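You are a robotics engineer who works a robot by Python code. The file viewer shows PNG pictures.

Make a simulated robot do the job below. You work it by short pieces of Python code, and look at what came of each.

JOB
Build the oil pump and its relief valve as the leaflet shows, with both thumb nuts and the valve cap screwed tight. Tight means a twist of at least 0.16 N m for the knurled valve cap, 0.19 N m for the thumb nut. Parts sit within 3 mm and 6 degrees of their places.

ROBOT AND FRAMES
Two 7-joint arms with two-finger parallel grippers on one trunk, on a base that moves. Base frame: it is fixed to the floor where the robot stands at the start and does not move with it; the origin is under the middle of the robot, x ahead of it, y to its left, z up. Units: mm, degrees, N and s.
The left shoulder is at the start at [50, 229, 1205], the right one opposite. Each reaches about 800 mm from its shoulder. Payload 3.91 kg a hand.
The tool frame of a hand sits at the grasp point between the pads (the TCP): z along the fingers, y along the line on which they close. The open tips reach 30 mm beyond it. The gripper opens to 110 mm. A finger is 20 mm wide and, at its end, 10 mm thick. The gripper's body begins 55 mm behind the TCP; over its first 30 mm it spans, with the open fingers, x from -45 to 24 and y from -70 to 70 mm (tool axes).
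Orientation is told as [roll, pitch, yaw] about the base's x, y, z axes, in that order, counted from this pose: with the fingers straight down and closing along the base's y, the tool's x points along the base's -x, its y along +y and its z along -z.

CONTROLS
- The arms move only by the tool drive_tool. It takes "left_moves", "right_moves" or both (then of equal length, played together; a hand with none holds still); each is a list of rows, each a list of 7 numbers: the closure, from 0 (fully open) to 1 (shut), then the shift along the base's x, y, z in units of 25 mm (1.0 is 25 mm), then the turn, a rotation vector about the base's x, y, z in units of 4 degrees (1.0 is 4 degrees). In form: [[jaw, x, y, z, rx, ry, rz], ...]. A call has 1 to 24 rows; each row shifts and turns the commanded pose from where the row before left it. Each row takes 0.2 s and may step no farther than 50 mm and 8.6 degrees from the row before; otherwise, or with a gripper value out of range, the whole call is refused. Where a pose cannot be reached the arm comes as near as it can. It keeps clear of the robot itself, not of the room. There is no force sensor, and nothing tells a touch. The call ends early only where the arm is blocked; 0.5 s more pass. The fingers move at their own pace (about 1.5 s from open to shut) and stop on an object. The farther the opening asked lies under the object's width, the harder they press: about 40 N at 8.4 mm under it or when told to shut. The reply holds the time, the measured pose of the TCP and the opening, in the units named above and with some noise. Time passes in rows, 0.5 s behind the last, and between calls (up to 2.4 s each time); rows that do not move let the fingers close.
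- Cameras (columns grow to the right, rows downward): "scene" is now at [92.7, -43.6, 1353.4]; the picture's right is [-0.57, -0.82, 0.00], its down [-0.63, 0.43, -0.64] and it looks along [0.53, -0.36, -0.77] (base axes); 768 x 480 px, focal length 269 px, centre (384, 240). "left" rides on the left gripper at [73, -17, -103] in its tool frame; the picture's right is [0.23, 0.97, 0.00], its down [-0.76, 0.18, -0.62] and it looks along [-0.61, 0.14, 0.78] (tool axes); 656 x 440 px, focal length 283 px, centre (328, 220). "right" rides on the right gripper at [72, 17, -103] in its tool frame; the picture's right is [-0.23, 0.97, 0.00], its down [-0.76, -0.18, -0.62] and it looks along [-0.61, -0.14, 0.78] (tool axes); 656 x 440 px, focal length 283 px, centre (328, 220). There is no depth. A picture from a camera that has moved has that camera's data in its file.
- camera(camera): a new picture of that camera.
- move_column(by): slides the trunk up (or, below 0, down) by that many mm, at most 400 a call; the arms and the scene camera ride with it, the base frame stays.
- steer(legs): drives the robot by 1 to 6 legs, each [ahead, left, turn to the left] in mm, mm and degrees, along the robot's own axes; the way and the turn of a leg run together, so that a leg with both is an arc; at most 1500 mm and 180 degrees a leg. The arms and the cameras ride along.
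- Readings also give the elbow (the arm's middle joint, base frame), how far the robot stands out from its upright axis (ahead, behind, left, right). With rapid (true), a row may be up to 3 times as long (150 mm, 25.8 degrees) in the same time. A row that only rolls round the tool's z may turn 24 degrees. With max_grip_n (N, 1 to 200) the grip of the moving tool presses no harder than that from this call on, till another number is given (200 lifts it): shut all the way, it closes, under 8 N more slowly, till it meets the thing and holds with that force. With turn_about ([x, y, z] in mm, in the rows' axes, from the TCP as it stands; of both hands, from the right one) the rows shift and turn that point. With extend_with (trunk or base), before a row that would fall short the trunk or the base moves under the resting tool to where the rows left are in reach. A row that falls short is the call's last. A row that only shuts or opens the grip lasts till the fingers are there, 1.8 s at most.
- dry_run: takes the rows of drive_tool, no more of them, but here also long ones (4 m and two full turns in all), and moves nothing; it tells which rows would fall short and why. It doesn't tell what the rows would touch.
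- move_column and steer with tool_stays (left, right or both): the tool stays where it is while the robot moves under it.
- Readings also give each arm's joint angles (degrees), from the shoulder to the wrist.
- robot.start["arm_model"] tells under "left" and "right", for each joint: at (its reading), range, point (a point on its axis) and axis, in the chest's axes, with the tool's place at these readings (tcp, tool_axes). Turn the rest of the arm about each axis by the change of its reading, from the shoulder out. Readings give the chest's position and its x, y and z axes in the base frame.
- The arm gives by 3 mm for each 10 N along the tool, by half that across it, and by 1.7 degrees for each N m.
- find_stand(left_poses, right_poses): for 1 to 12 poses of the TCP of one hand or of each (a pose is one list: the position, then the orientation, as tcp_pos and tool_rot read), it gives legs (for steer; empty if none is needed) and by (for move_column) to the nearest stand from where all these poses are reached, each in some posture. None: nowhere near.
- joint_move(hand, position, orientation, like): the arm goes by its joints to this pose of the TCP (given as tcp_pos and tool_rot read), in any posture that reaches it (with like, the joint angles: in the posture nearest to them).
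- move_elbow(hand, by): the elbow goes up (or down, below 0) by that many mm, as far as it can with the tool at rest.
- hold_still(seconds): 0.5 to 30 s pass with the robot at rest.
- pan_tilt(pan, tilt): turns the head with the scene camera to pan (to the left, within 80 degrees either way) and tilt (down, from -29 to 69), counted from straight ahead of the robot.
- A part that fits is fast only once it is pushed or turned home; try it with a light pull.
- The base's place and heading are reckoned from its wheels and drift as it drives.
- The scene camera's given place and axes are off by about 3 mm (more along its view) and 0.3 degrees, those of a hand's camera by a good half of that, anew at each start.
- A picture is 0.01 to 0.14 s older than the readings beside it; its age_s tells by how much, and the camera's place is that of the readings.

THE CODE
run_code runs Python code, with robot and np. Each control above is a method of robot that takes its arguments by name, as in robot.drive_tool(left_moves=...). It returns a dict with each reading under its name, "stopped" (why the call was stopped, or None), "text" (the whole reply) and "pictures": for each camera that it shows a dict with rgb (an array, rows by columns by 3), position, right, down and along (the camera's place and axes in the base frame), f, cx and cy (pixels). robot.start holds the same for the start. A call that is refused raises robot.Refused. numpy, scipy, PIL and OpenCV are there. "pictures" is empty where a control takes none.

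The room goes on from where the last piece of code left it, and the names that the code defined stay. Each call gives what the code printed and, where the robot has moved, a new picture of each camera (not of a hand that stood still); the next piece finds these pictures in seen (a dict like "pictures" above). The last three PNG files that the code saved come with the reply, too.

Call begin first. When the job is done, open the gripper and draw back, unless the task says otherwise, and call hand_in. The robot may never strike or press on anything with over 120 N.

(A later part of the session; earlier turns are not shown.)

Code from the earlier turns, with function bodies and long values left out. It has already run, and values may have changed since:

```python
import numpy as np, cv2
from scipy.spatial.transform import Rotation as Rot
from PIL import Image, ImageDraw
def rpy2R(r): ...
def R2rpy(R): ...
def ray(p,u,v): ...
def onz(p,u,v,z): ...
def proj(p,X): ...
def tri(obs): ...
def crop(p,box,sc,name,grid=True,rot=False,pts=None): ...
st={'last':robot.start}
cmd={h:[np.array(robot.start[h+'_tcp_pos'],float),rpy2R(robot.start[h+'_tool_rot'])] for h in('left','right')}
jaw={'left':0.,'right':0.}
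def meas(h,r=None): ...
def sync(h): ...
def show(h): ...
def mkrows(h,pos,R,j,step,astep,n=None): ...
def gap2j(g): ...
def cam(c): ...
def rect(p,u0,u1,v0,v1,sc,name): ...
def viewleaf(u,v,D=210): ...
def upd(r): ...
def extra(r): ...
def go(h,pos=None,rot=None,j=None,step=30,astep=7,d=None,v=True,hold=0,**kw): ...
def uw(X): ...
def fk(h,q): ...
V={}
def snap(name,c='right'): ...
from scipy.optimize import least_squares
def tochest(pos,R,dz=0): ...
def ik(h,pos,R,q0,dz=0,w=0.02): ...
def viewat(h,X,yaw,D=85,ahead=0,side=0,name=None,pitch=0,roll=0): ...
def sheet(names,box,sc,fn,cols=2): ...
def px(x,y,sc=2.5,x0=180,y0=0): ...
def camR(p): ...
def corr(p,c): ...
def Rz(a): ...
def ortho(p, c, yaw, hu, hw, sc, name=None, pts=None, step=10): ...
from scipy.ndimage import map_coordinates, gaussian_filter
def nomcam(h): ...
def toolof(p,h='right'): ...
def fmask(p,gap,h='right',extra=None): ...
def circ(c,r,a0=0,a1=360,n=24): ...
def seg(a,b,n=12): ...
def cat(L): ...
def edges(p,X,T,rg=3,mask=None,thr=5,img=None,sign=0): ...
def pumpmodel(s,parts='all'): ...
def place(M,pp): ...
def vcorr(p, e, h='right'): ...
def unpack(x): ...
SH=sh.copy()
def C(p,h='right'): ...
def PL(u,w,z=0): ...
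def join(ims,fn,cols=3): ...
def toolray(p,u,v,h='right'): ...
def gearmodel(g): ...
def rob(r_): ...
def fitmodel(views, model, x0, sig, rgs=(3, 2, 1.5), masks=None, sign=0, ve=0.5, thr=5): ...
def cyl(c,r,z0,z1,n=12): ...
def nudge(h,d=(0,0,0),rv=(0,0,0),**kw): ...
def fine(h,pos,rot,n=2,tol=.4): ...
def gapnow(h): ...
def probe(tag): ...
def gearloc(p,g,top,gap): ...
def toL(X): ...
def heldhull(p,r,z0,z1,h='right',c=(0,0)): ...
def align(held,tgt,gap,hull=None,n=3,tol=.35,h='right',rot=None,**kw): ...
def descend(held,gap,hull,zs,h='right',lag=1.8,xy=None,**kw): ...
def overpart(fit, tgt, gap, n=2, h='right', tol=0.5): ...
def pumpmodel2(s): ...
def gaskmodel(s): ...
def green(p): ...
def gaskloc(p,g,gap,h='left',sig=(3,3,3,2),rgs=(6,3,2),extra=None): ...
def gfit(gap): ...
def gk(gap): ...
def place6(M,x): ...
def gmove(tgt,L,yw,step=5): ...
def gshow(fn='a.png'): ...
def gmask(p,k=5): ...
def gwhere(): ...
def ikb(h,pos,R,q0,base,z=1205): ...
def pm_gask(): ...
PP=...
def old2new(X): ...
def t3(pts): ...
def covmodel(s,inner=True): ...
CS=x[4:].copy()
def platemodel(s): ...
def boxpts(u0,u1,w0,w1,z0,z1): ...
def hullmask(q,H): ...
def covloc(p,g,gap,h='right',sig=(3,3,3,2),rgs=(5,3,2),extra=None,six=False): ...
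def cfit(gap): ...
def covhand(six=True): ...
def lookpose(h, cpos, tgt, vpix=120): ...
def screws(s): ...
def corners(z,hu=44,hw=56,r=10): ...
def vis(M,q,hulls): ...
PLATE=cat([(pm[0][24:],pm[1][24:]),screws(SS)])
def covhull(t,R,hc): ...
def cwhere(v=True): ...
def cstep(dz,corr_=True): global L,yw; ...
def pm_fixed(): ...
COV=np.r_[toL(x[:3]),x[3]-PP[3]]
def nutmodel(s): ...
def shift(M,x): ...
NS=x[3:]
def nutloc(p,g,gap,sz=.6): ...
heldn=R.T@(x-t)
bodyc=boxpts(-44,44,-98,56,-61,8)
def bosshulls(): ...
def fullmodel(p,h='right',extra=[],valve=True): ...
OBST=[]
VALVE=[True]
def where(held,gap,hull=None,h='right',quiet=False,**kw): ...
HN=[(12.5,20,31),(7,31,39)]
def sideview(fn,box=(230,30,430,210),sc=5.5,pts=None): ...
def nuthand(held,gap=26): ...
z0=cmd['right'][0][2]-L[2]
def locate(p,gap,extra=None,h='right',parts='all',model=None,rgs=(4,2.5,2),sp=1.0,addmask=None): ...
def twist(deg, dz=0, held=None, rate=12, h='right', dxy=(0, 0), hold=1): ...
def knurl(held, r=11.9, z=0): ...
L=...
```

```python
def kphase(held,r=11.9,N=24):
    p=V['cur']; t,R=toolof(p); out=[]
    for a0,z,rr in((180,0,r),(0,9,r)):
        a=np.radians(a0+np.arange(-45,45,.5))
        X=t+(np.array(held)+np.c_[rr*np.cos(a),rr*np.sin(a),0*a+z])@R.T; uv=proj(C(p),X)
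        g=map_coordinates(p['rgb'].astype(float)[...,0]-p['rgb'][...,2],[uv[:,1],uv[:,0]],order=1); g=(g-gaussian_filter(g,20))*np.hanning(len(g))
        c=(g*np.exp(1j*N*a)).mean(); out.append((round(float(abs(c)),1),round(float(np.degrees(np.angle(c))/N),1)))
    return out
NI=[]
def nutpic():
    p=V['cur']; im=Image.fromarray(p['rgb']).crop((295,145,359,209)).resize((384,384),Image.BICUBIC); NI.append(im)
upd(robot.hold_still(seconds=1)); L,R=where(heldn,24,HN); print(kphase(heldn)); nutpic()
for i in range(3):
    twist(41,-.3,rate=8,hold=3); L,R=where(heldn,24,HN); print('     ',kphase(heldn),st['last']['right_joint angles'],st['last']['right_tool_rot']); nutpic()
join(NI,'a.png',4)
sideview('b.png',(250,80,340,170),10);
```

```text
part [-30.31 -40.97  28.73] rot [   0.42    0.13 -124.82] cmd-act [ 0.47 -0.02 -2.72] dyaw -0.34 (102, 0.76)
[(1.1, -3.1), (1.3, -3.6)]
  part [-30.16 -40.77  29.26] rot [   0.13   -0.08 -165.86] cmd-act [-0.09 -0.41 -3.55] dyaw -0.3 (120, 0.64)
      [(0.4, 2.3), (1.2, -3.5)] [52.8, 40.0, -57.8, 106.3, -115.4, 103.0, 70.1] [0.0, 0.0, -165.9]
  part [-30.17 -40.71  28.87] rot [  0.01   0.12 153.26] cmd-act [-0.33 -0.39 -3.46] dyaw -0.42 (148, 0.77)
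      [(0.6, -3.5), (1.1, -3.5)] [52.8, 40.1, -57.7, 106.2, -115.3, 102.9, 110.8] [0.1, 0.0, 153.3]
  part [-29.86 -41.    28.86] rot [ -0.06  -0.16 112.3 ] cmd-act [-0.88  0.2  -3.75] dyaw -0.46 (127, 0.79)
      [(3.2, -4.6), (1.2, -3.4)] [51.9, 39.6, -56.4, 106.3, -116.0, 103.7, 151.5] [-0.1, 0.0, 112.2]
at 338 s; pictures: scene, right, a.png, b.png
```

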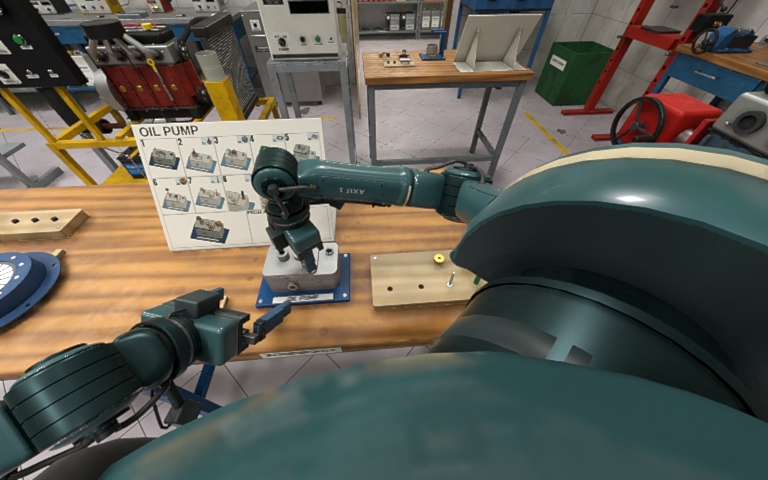

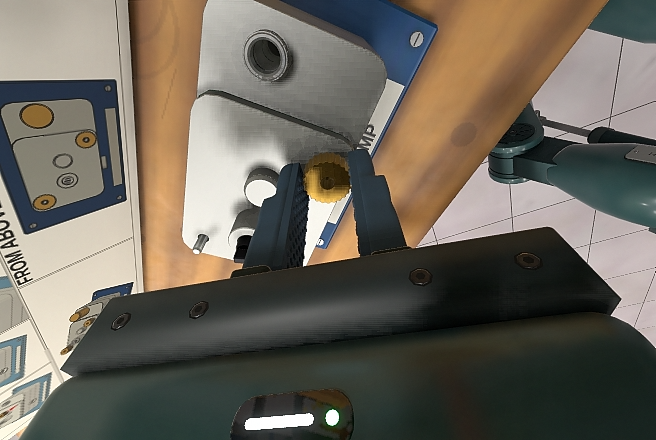

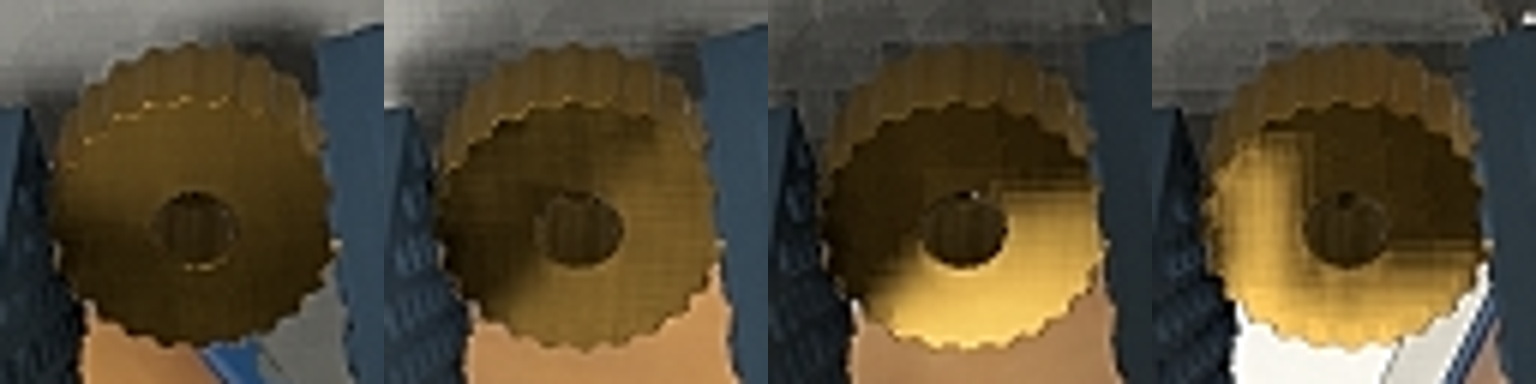

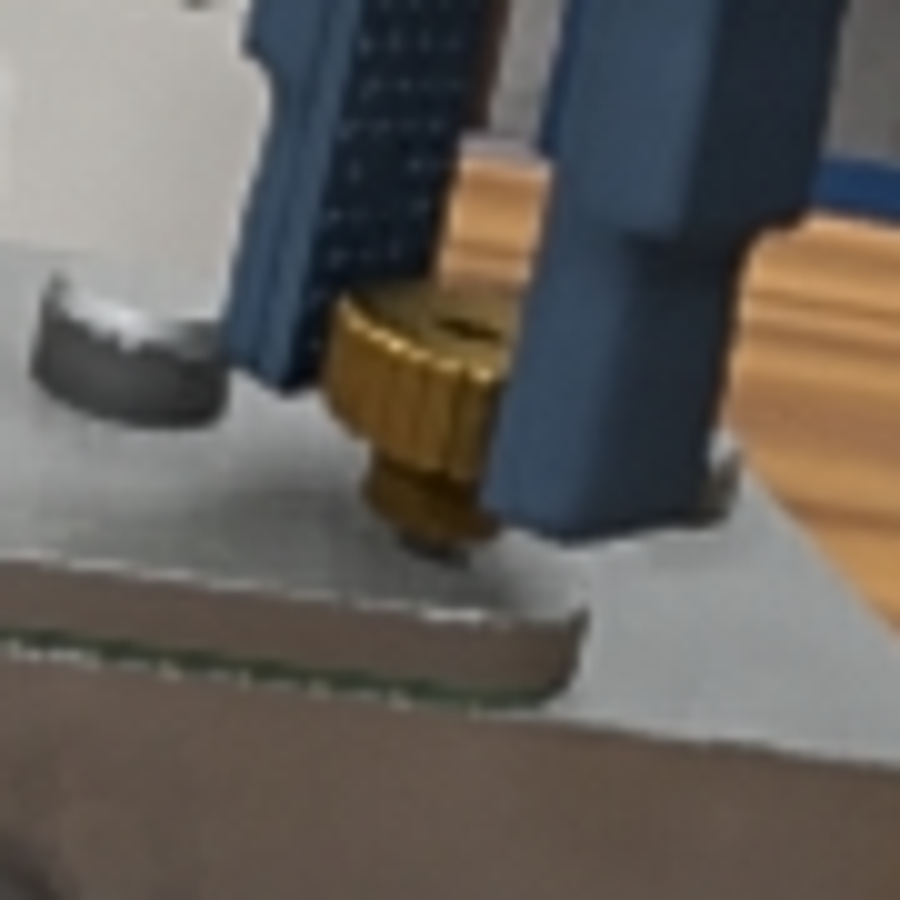

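```python
HC=np.array([0,.5,20.3])
def rewind(stud,ztop,yaw0,open_=32,force=20,lift=14,hull=HN,hc=HC):
    go('right',j=gap2j(open_),v=False,hold=1)
    nudge('right',[0,0,lift],step=7)
    q7=st['last']['right_joint angles'][6]; y=R2rpy(cmd['right'][1])[2]; back=(yaw0-y)%360
    if q7-back<-166: back-=360
    if q7-back>-60 and q7-back-360>-166: back+=360
    twist(-back,rate=20,hold=1)
    if st['last']['right_joint angles'][5]>98:
        upd(robot.move_elbow(hand='right',by=60)); sync('right')
    L,R=where(hc,open_,hull,quiet=True)
    Rt=rpy2R([0,0,R2rpy(R)[2]]); rv=Rot.from_matrix(Rt@R.T).as_rotvec(degrees=True)
    nudge('right',Rz(PP[3])@(np.r_[stud,ztop+4]-L),rv,step=5,hold=1)
    align(hc,[*stud,ztop],open_,hull,n=2,tol=.5)
    go('right',j=1,max_grip_n=force,hold=2,v=False); print('gap',gapnow('right'),st['last']['right_joint angles'])
def stroke(n,deg=41,pitch=1.4,hc=HC,gap=24,hull=HN,ph=kphase,first=-.8):
    NI.clear(); nudge('right',[0,0,first],hold=1)
    L,R=where(hc,gap,hull); p0=ph(hc); print('     ',p0); nutpic()
    for i in range(n):
        if st['last']['right_joint angles'][6]+deg>166: break
        twist(deg,-pitch*deg/360,rate=8,hold=3); L,R=where(hc,gap,hull); p1=ph(hc); print('     ',p1,st['last']['right_joint angles'][6],gapnow('right')); nutpic()
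        if abs((p1[1][1]-p0[1][1]+7.5)%15-7.5)>1.5: print('SLIP'); break
        p0=p1
    join(NI,'a.png',4); return L
rewind([-30,-41],28.9,65)
L=stroke(8)
sideview('b.png',(250,80,340,170),10);
```

```text
part [-29.69 -41.03  33.01] rot [ 0.24 -0.14 65.08] cmd-act [-1.11  0.98 -0.76] dyaw -0.08 (106, 0.78)
  part [-29.59 -41.62  29.12] rot [ 0.24 -0.08 65.11] cmd-act [-1.53  1.58 -0.98] dyaw -0.11 (98, 0.8)
  part [-30.39 -39.31  28.73] rot [ 0.24  0.04 65.12] cmd-act [-1.15 -0.15 -0.81] dyaw -0.12 (101, 0.62)
gap 24.1 [71.7, 44.9, -82.1, 105.9, -103.7, 88.7, -155.8]
  part [-29.82 -40.43  28.89] rot [ 0.05 -0.05 65.03] cmd-act [-1.64  0.99 -1.77] dyaw -0.03 (109, 0.77)
      [(3.0, -5.7), (1.0, -6.3)]
  part [-29.34 -40.71  28.51] rot [ 0.01 -0.31 24.06] cmd-act [-1.82  1.6  -1.55] dyaw -0.06 (152, 0.63)
      [(2.7, -6.3), (1.1, -7.0)] -115.2 24.1
  part [-29.37 -41.14  28.42] rot [  0.09  -0.09 -16.93] cmd-act [-1.51  2.08 -1.61] dyaw -0.07 (151, 0.64)
      [(0.7, 5.7), (1.5, 6.1)] -74.7 24.1
SLIP
at 352 s; pictures: scene, right, a.png, b.png
```

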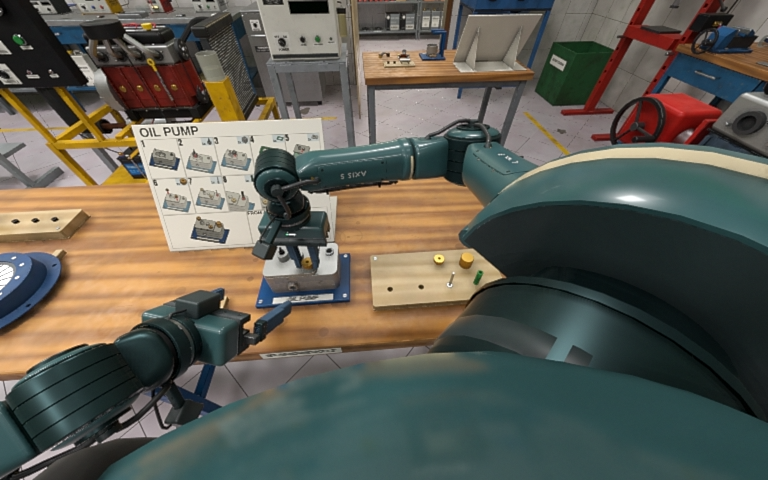

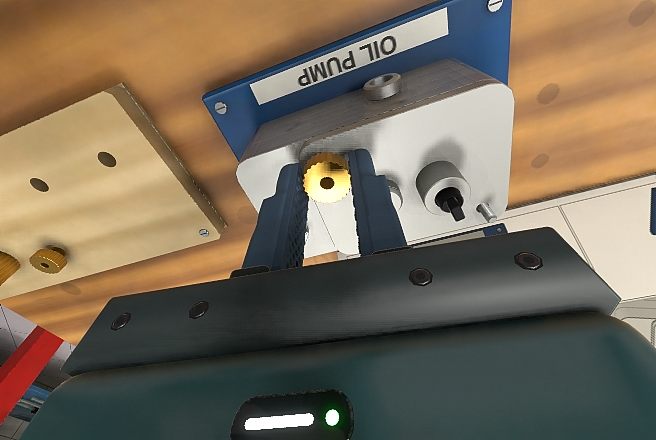

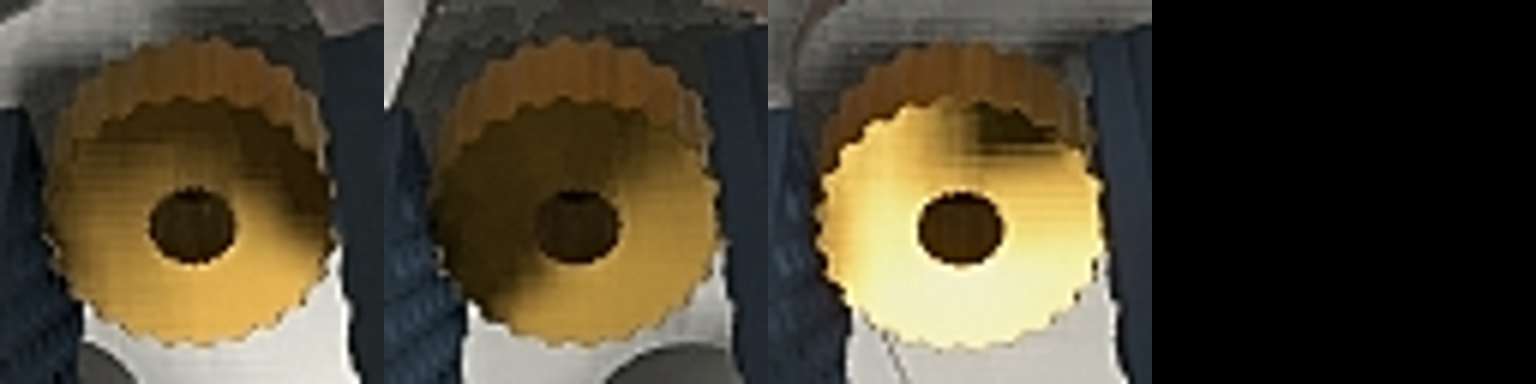

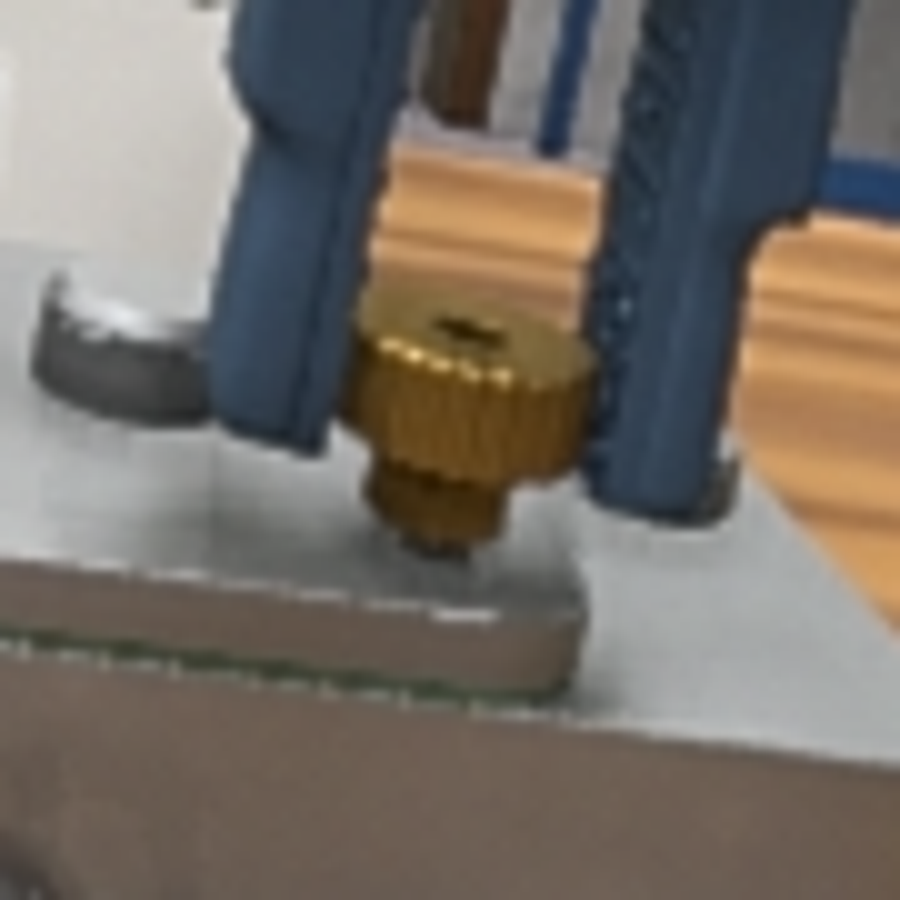

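```python
def stroke(n,deg=37.5,pitch=1.4,hc=HC,gap=24,hull=HN,ph=kphase,first=-.8,per=15,thr=3):
    NI.clear()
    if first: nudge('right',[0,0,first],hold=1)
    L,R=where(hc,gap,hull); p0=ph(hc); print('     ',p0); nutpic(); st['slip']=False
    for i in range(n):
        if st['last']['right_joint angles'][6]+deg>168: break
        twist(deg,-pitch*deg/360,rate=8,hold=3); L,R=where(hc,gap,hull); p1=ph(hc); print('     ',p1,st['last']['right_joint angles'][6],gapnow('right')); nutpic()
        if abs((p1[1][1]-p0[1][1]+per/2)%per-per/2)>thr: print('SLIP'); st['slip']=True; break
        p0=p1
    join(NI,'a.png',4); return L
nudge('right',Rz(PP[3])@[.7,-.9,-.8],hold=1)
L=stroke(8,first=0)
sideview('b.png',(250,80,340,170),10);
```

```text
part [-29.37 -41.13  28.39] rot [  0.11  -0.12 -16.94] cmd-act [-0.8   1.18 -2.39] dyaw -0.06 (148, 0.64)
      [(0.8, 5.8), (1.7, 6.0)]
  part [-30.38 -40.71  27.86] rot [ -0.01   0.06 -54.35] cmd-act [ 0.44  0.6  -2.01] dyaw -0.15 (148, 0.59)
      [(0.4, 0.6), (0.8, -0.1)] -37.7 23.6
SLIP
at 354 s; pictures: scene, right, a.png, b.png
```

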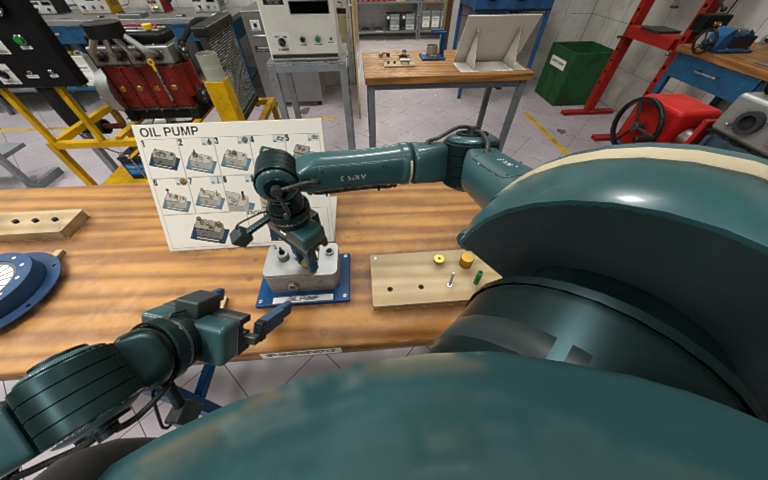

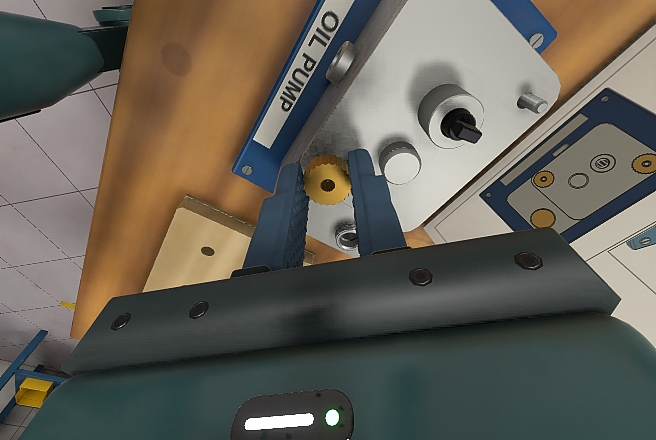

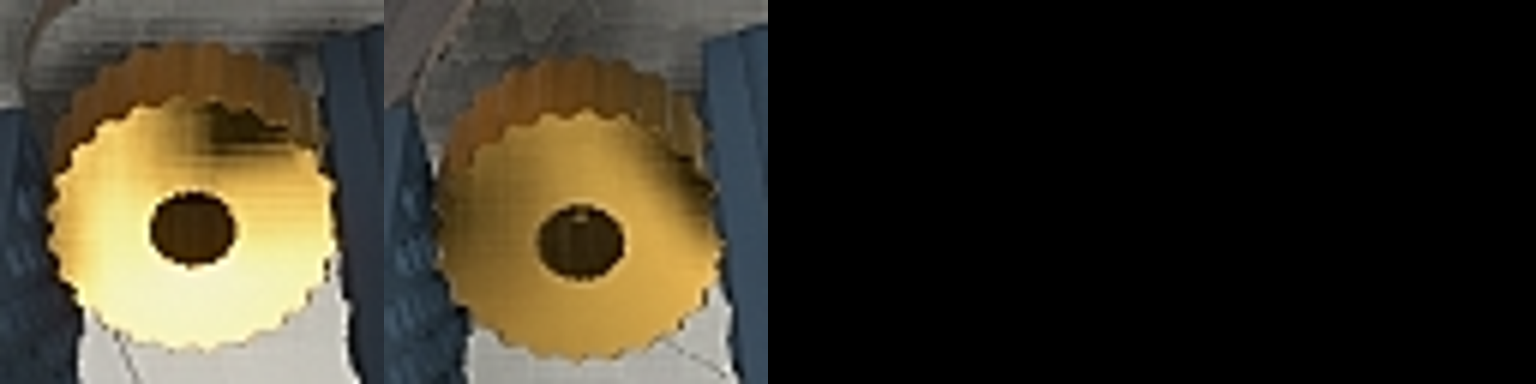

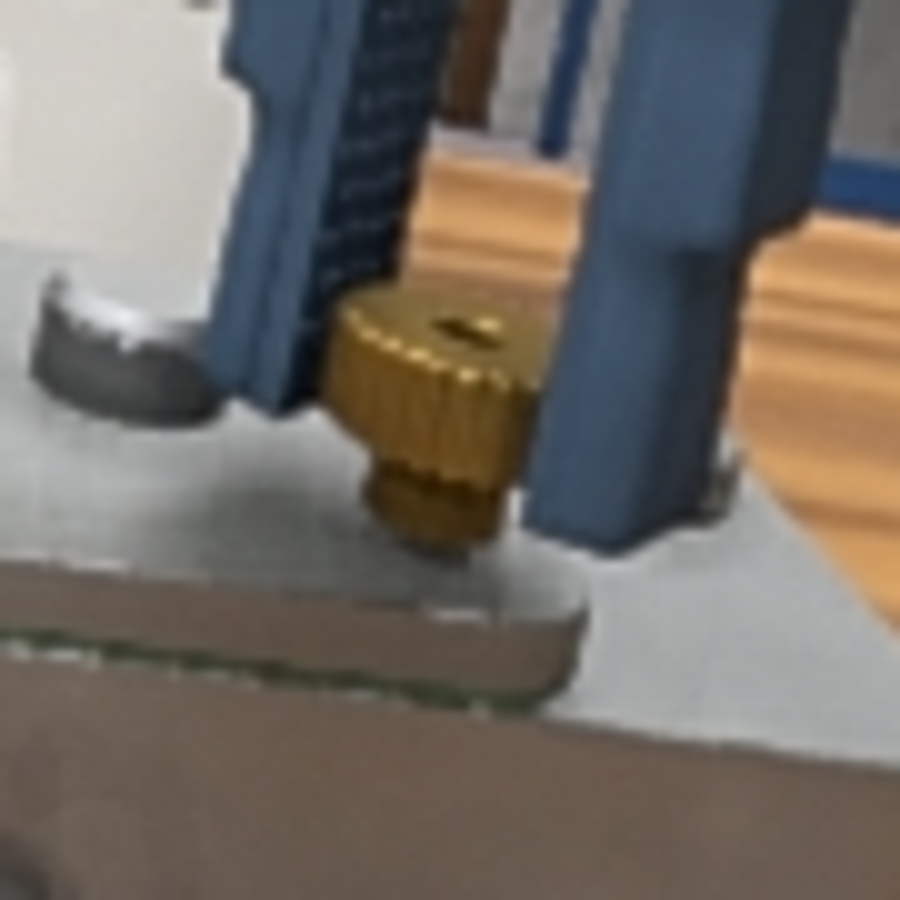

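```python
L=stroke(8,first=0,hc=HC+[-1,0,0])
sideview('b.png',(250,80,340,170),10);
```

```text
part [-29.65 -41.39  27.86] rot [ -0.01   0.06 -54.35] cmd-act [ 0.44  0.6  -2.01] dyaw -0.15 (148, 0.59)
      [(2.2, 0.7), (1.6, -0.2)]
  part [-29.94 -41.43  27.72] rot [  0.25   0.17 -91.99] cmd-act [ 0.41  0.11 -2.01] dyaw -0.01 (109, 0.61)
      [(1.2, 0.1), (1.3, -0.4)] -0.5 23.6
  part [-30.3  -41.19  27.73] rot [   0.32    0.32 -129.36] cmd-act [ 0.16 -0.36 -2.17] dyaw -0.14 (97, 0.75)
      [(0.7, 1.4), (1.3, -0.2)] 36.1 23.6
  part [-30.36 -41.01  27.87] rot [  -0.05    0.33 -166.82] cmd-act [-0.51 -0.28 -2.46] dyaw -0.18 (124, 0.63)
      [(0.3, 6.7), (1.3, -0.4)] 72.5 23.6
  part [-30.43 -40.66  27.46] rot [  0.2    0.61 155.46] cmd-act [-0.73 -0.2  -2.19] dyaw 0.04 (162, 0.71)
      [(0.8, 1.2), (1.3, -0.5)] 109.0 23.6
  part [-30.13 -40.7   27.48] rot [  0.11   0.41 118.01] cmd-act [-1.09  0.54 -2.36] dyaw -0.01 (124, 0.79)
      [(2.6, -0.1), (1.2, -0.5)] 146.4 23.6
at 362 s; pictures: scene, right, a.png, b.png
```

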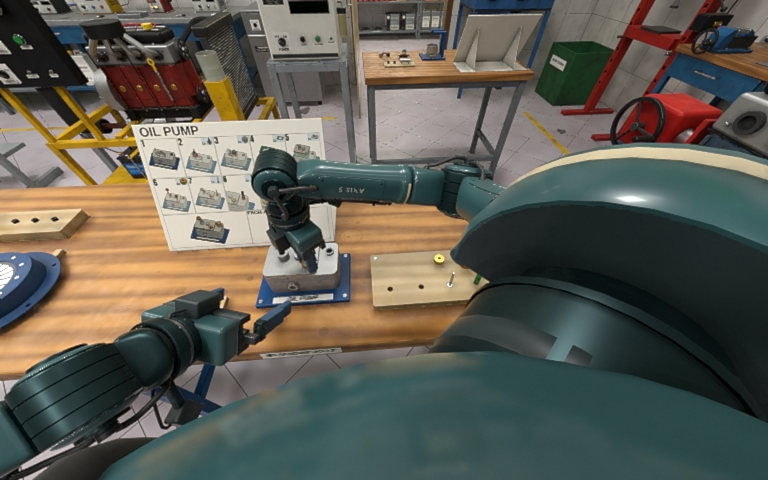

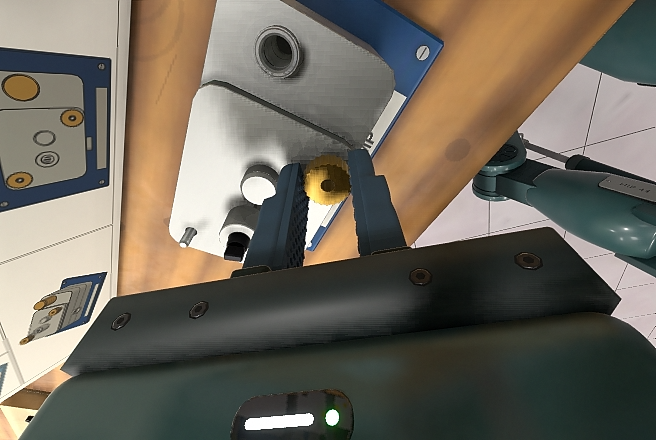

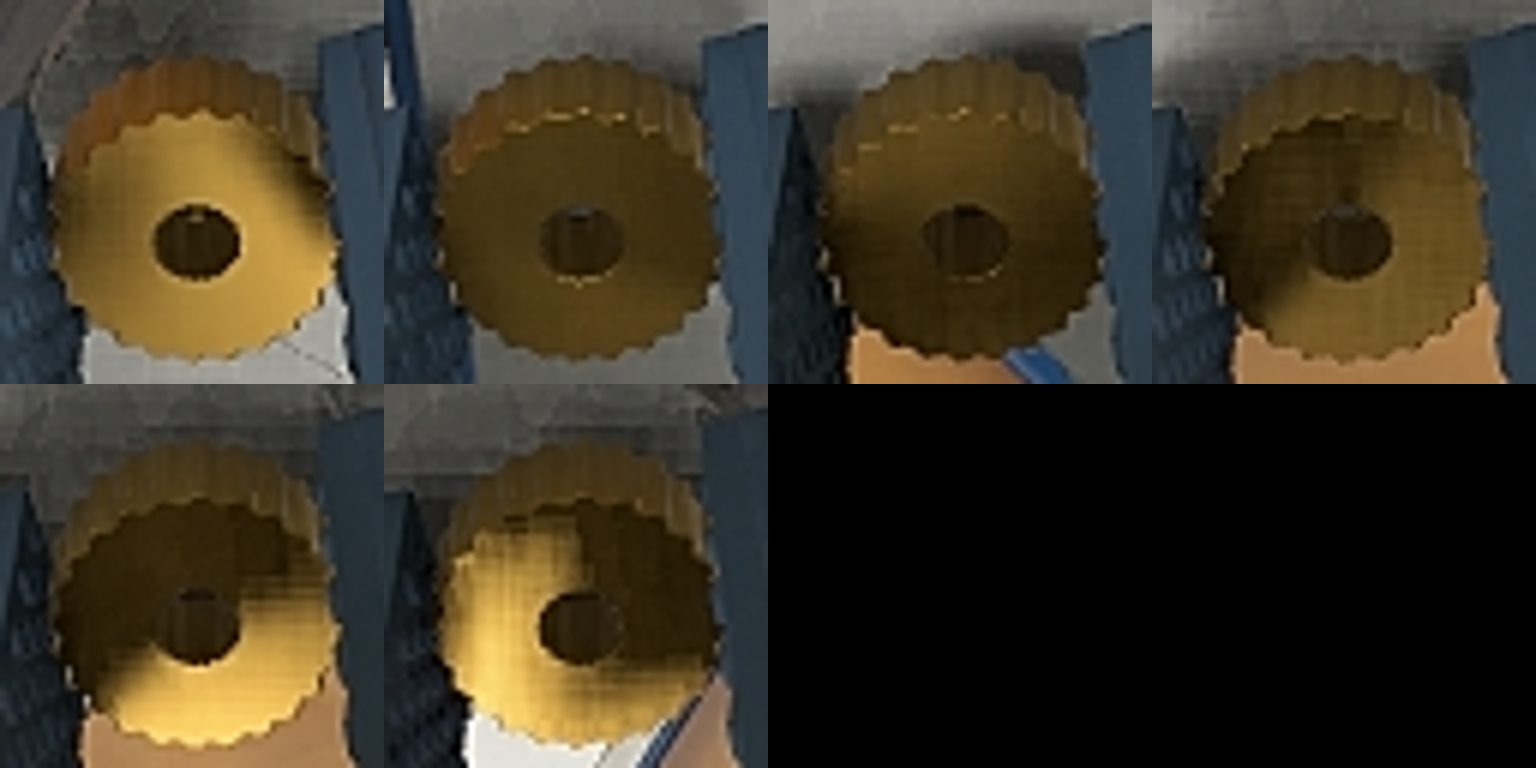

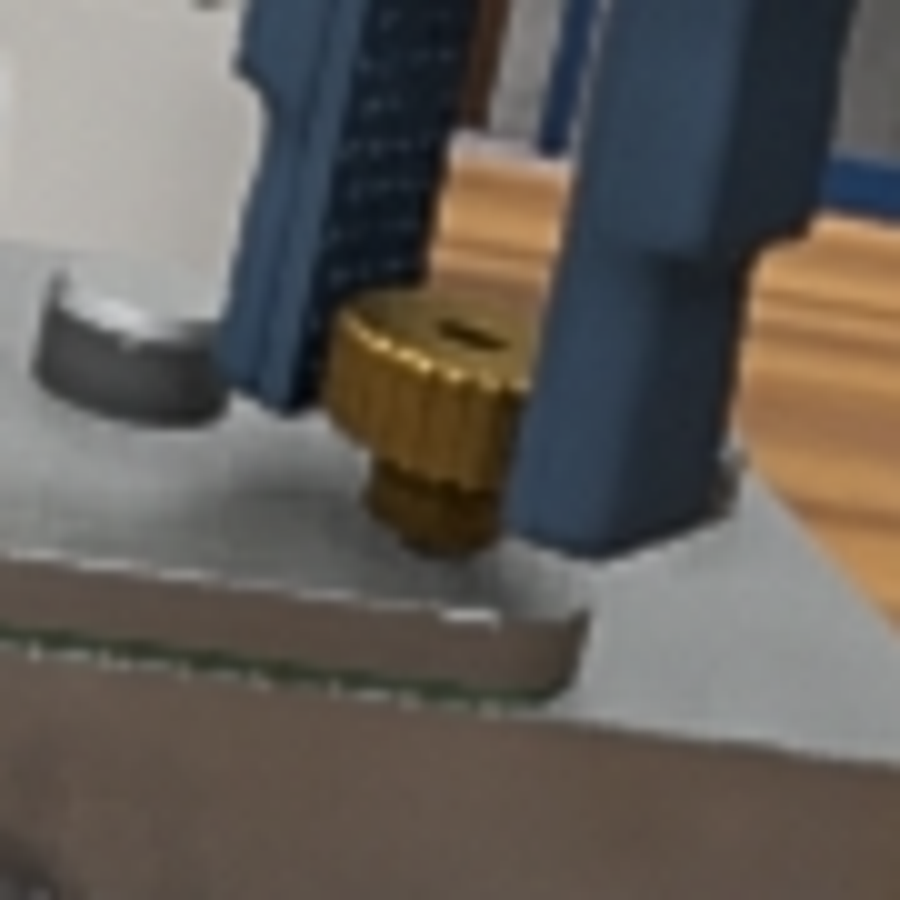

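```python
def rewind(top,back=292.5,open_=32,force=20,lift=14,fit=None,hc=HC):
    go('right',j=gap2j(open_),v=False,hold=1)
    nudge('right',[0,0,lift],step=7)
    if st['last']['right_joint angles'][5]>98:
        upd(robot.move_elbow(hand='right',by=50))
    while st['last']['right_joint angles'][6]-back<-167: back-=22.5
    twist(-back,rate=20,hold=2)
    p=snap('cur'); t,R=toolof(p); rv=Rot.from_matrix(rpy2R([0,0,R2rpy(R)[2]])@R.T).as_rotvec(degrees=True)
    nudge('right',[0,0,-lift+3],rv,step=5,hold=1)
    fit=fit or (lambda p:nutloc(p,top,open_))
    l,x,R=overpart(fit,hc,open_,n=2,tol=.5)
    go('right',j=1,max_grip_n=force,hold=2,v=False); print('gap',gapnow('right'),st['last']['right_joint angles'])
zt=27.7
for k in range(2):
    rewind(PL(-30,-41,zt))
    L=stroke(8,deg=36.5,pitch=1.0); zt-=.8
    if st['slip']: break
sideview('b.png',(250,80,340,170),10);
```

```text
in tool [-0.42  0.4  21.81] world [ 477.33 -412.55  917.8 ] rot [ 0.15  0.05 50.62] (np.int64(56), np.float64(0.6025712834682054))
  in tool [ 0.04  0.36 20.65] world [ 476.48 -411.92  917.42] rot [ 0.04  0.02 50.55] (np.int64(57), np.float64(0.5986721788748228))
gap 23.5 [78.1, 45.6, -89.4, 106.4, -100.1, 84.8, -140.5]
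  part [-29.8  -41.04  28.28] rot [ 0.1  -0.15 50.66] cmd-act [-0.63  1.19 -2.46] dyaw -0.16 (134, 0.67)
      [(2.5, 7.4), (1.4, -7.2)]
  part [-29.75 -41.01  28.3 ] rot [-0.02 -0.05 13.87] cmd-act [-0.43  1.3  -2.58] dyaw 0.13 (137, 0.57)
      [(3.0, 7.5), (1.6, -7.3)] -103.9 23.5
  part [-29.7  -41.12  28.04] rot [ -0.17  -0.14 -22.53] cmd-act [-0.15  1.38 -2.42] dyaw 0.03 (148, 0.66)
      [(0.3, 1.1), (1.9, 7.5)] -67.6 23.5
  part [-29.78 -41.25  27.58] rot [ -0.16  -0.2  -59.07] cmd-act [ 0.17  1.34 -2.06] dyaw 0.07 (139, 0.57)
      [(2.2, -6.6), (1.5, -6.9)] -31.2 23.5
  part [-29.93 -41.02  27.42] rot [ -0.05  -0.   -95.4 ] cmd-act [ 0.42  0.92 -2.  ] dyaw -0.1 (102, 0.59)
      [(1.0, -5.2), (1.4, -5.1)] 5.0 23.7
  part [-30.07 -40.75  27.55] rot [   0.28   -0.15 -132.17] cmd-act [ 0.57  0.25 -2.23] dyaw 0.17 (100, 0.76)
      [(0.4, -3.7), (1.3, -5.1)] 41.4 23.7
  part [-29.89 -40.83  27.56] rot [   0.12   -0.02 -168.75] cmd-act [ 0.11  0.17 -2.35] dyaw 0.26 (123, 0.66)
      [(0.3, 0.6), (1.3, -4.5)] 77.5 23.6
  part [-29.87 -40.82  27.31] rot [  0.14   0.09 154.98] cmd-act [-0.22  0.13 -2.2 ] dyaw 0.02 (152, 0.75)
      [(0.8, -4.4), (1.1, -4.5)] 113.1 23.6
  part [-29.81 -41.04  27.32] rot [  0.01  -0.08 118.55] cmd-act [-0.58  0.58 -2.31] dyaw -0.05 (108, 0.8)
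      [(2.4, -4.9), (1.3, -4.3)] 149.3 23.6
  in tool [-0.03  0.91 21.81] world [ 477.87 -411.54  916.7 ] rot [-0.01 -0.08 51.22] (np.int64(57), np.float64(0.6711097209273237))
  in tool [ 3.7   1.5  22.71] world [ 474.32 -413.98  916.15] rot [-0.01  0.04 51.21] (np.int64(48), np.float64(0.939505359384563))
  in tool [-2.35 -0.73 19.53] world [ 476.99 -412.59  916.76] rot [-0.14 -0.18 51.18] (np.int64(52), np.float64(0.6744433321022851))
gap 24.2 [77.6, 46.0, -89.3, 107.4, -101.0, 84.8, -140.2]
  part [-31.15 -43.93  26.24] rot [-0.2  -0.43 51.08] cmd-act [-2.09  1.5  -2.96] dyaw -0.08 (126, 0.77)
      [(0.1, -4.7), (0.1, 1.6)]
  part [-32.7  -42.63  26.03] rot [ 0.04 -0.67 14.51] cmd-act [-0.24  0.44 -2.84] dyaw -0.01 (136, 0.62)
      [(0.1, 4.3), (0.1, 5.0)] -103.7 24.2
SLIP
at 397 s; pictures: scene, right, a.png, b.png
```

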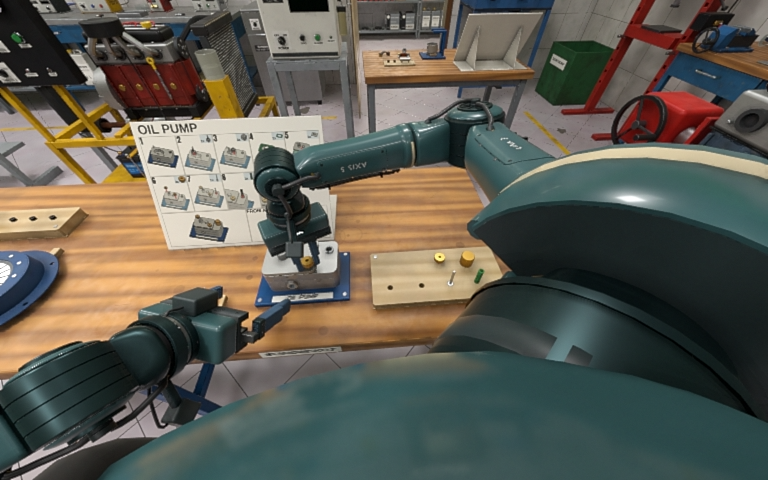

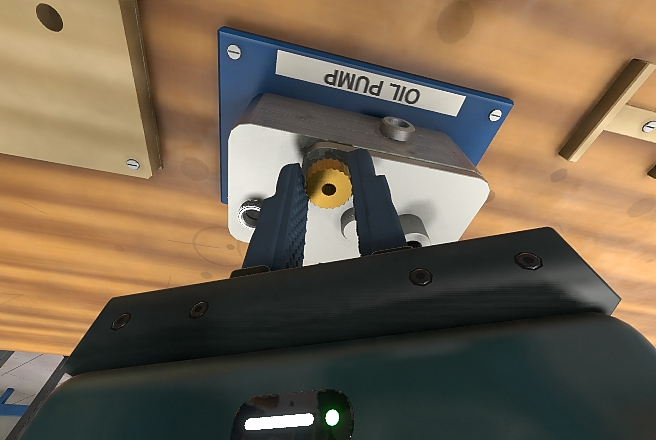

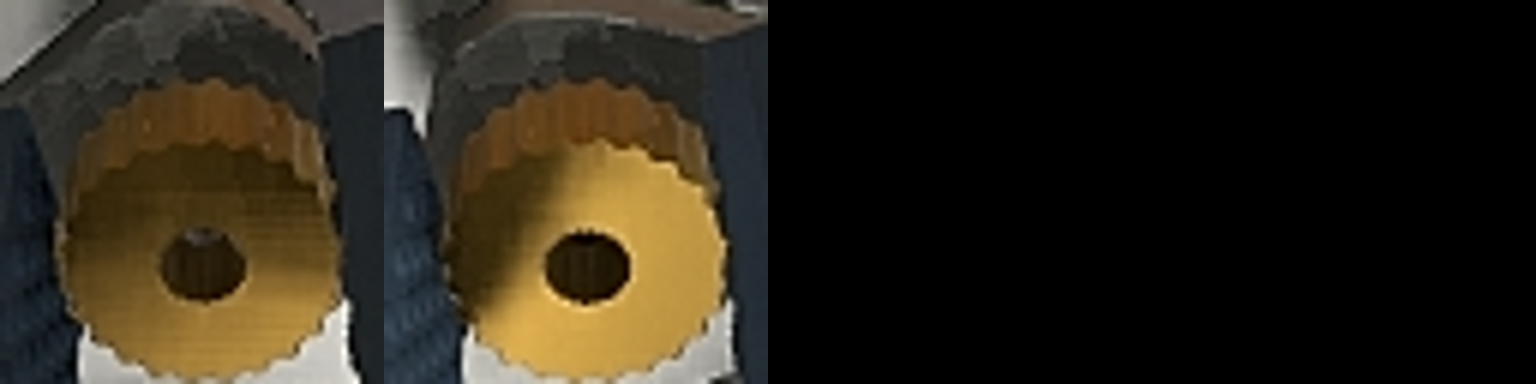

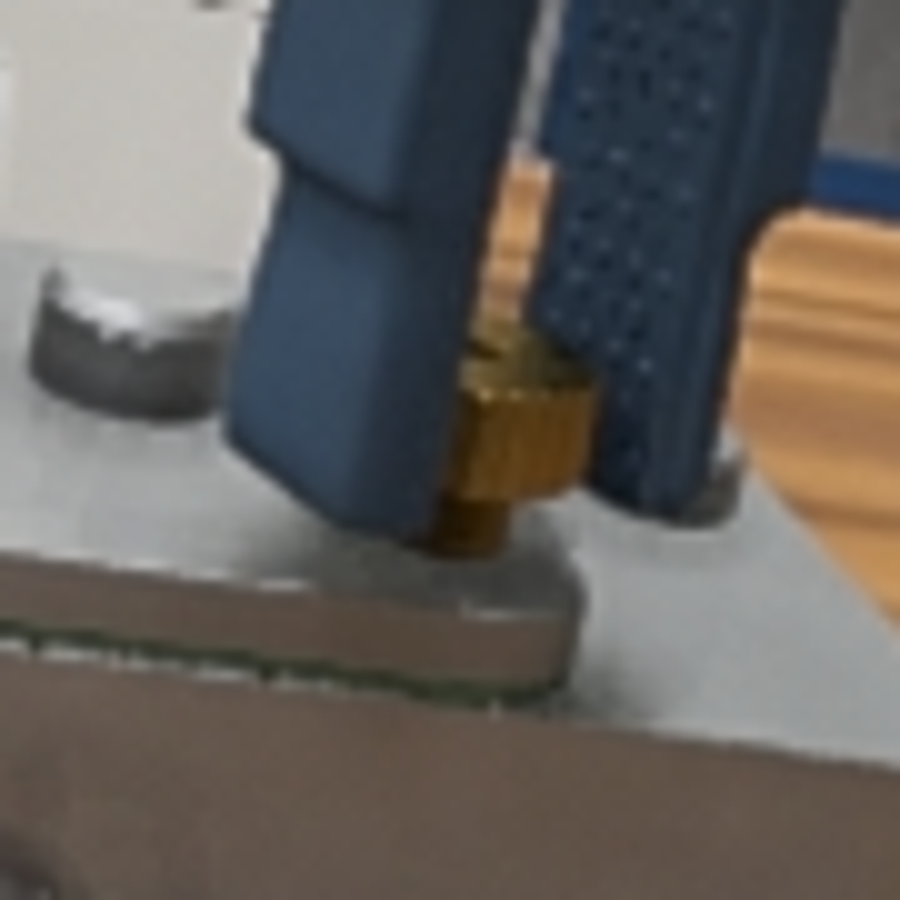

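```python
def centre(stud,ztop,open_,hc=HC,hull=HN,n=3,tol=.55):
    for i in range(n+1):
        L,R=where(hc,open_,hull); d=np.r_[stud,ztop]-L
        if i==n or(np.linalg.norm(d[:2])<tol and abs(d[2])<1.2): break
        d[:2]*=.8; dw=Rz(PP[3])@d
        if np.linalg.norm(dw)<1.5: nudge('right',dw+[0,0,2.5]); nudge('right',[0,0,-2.5],hold=1)
        else: nudge('right',dw,step=5,hold=1)
def rewind(stud,ztop,back=292.5,open_=32,force=20,lift=14,hc=HC,hull=HN):
    go('right',j=gap2j(open_),v=False,hold=1)
    nudge('right',[0,0,lift],step=7)
    if st['last']['right_joint angles'][5]>98:
        upd(robot.move_elbow(hand='right',by=50))
    while st['last']['right_joint angles'][6]-back<-167: back-=22.5
    if back>0: twist(-back,rate=20,hold=2)
    st['off']=st['off']*[1,1,0]+[0,0,-1.2]
    L,R=where(hc,open_,hull); rv=Rot.from_matrix(rpy2R([0,0,R2rpy(R)[2]])@R.T).as_rotvec(degrees=True)
    d=np.r_[stud,ztop]-L; d[:2]*=.8
    nudge('right',Rz(PP[3])@d*[1,1,0],rv); nudge('right',[0,0,d[2]],step=4,hold=1)
    centre(stud,ztop,open_,hc,hull,n=2)
    go('right',j=1,max_grip_n=force,hold=2,v=False); print('gap',gapnow('right'),st['last']['right_joint angles'])
rewind([-30,-41],27.0,back=45)
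L=stroke(8,deg=36.5,pitch=1.0)
sideview('b.png',(250,80,340,170),10);
```

```text
part [-32.36 -43.08  39.47] rot [-0.04  0.06 59.64] cmd-act [-1.04  0.46 -2.28] dyaw -0.14 (113, 0.77)
  part [-30.16 -41.57  26.7 ] rot [-0.03  0.1  59.7 ] cmd-act [-1.36  0.6  -1.99] dyaw -0.2 (94, 0.78)
  part [-30.94 -40.73  26.88] rot [-0.15  0.07 59.66] cmd-act [-0.41  0.21 -1.87] dyaw -0.16 (97, 0.77)
  part [-29.44 -41.83  27.15] rot [-0.12  0.08 59.69] cmd-act [-1.17  1.1  -2.02] dyaw -0.19 (97, 0.79)
gap 24.0 [76.9, 45.4, -88.1, 106.3, -100.8, 85.7, -149.6]
  part [-29.92 -41.4   27.02] rot [-0.03  0.06 59.69] cmd-act [-0.71  0.68 -2.69] dyaw -0.18 (111, 0.75)
      [(2.2, 3.5), (1.5, 3.7)]
  part [-30.13 -41.43  27.  ] rot [ 0.08 -0.31 23.07] cmd-act [-0.25  1.07 -2.77] dyaw -0.07 (140, 0.71)
      [(2.3, 0.8), (1.9, 1.3)] -113.0 23.8
  part [-30.25 -41.76  26.83] rot [  0.17  -0.3  -13.4 ] cmd-act [ 0.21  1.46 -2.7 ] dyaw -0.1 (140, 0.78)
      [(0.4, -5.4), (2.1, 1.2)] -76.8 23.8
  part [-30.3  -41.82  26.29] rot [  0.25  -0.13 -49.73] cmd-act [ 0.54  1.4  -2.26] dyaw -0.27 (138, 0.78)
      [(2.9, 0.9), (2.0, 0.8)] -40.6 23.8
  part [-30.54 -41.81  26.18] rot [  0.21  -0.09 -86.25] cmd-act [ 0.94  1.08 -2.26] dyaw -0.25 (105, 0.75)
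      [(1.3, 0.9), (1.5, 1.1)] -4.5 23.8
  part [-30.49 -41.72  26.34] rot [   0.03    0.   -122.57] cmd-act [ 0.8   0.67 -2.51] dyaw -0.43 (76, 0.9)
      [(1.1, 0.0), (1.4, 0.7)] 31.6 23.8
  part [-30.36 -41.65  26.58] rot [  -0.17   -0.06 -159.11] cmd-act [ 0.41  0.41 -2.86] dyaw -0.39 (118, 0.74)
      [(0.6, 6.8), (1.3, 0.9)] 67.9 23.8
  part [-30.59 -41.34  26.06] rot [ -0.21  -0.12 164.32] cmd-act [ 0.36  0.06 -2.44] dyaw -0.32 (148, 0.68)
      [(1.1, 0.3), (1.2, 0.3)] 103.7 23.8
  part [-30.34 -41.03  25.7 ] rot [ -0.42  -0.03 127.75] cmd-act [-0.06 -0.08 -2.18] dyaw -0.25 (119, 0.8)
      [(2.0, 0.2), (1.2, -0.1)] 139.9 23.8
at 420 s; pictures: scene, right, a.png, b.png
```

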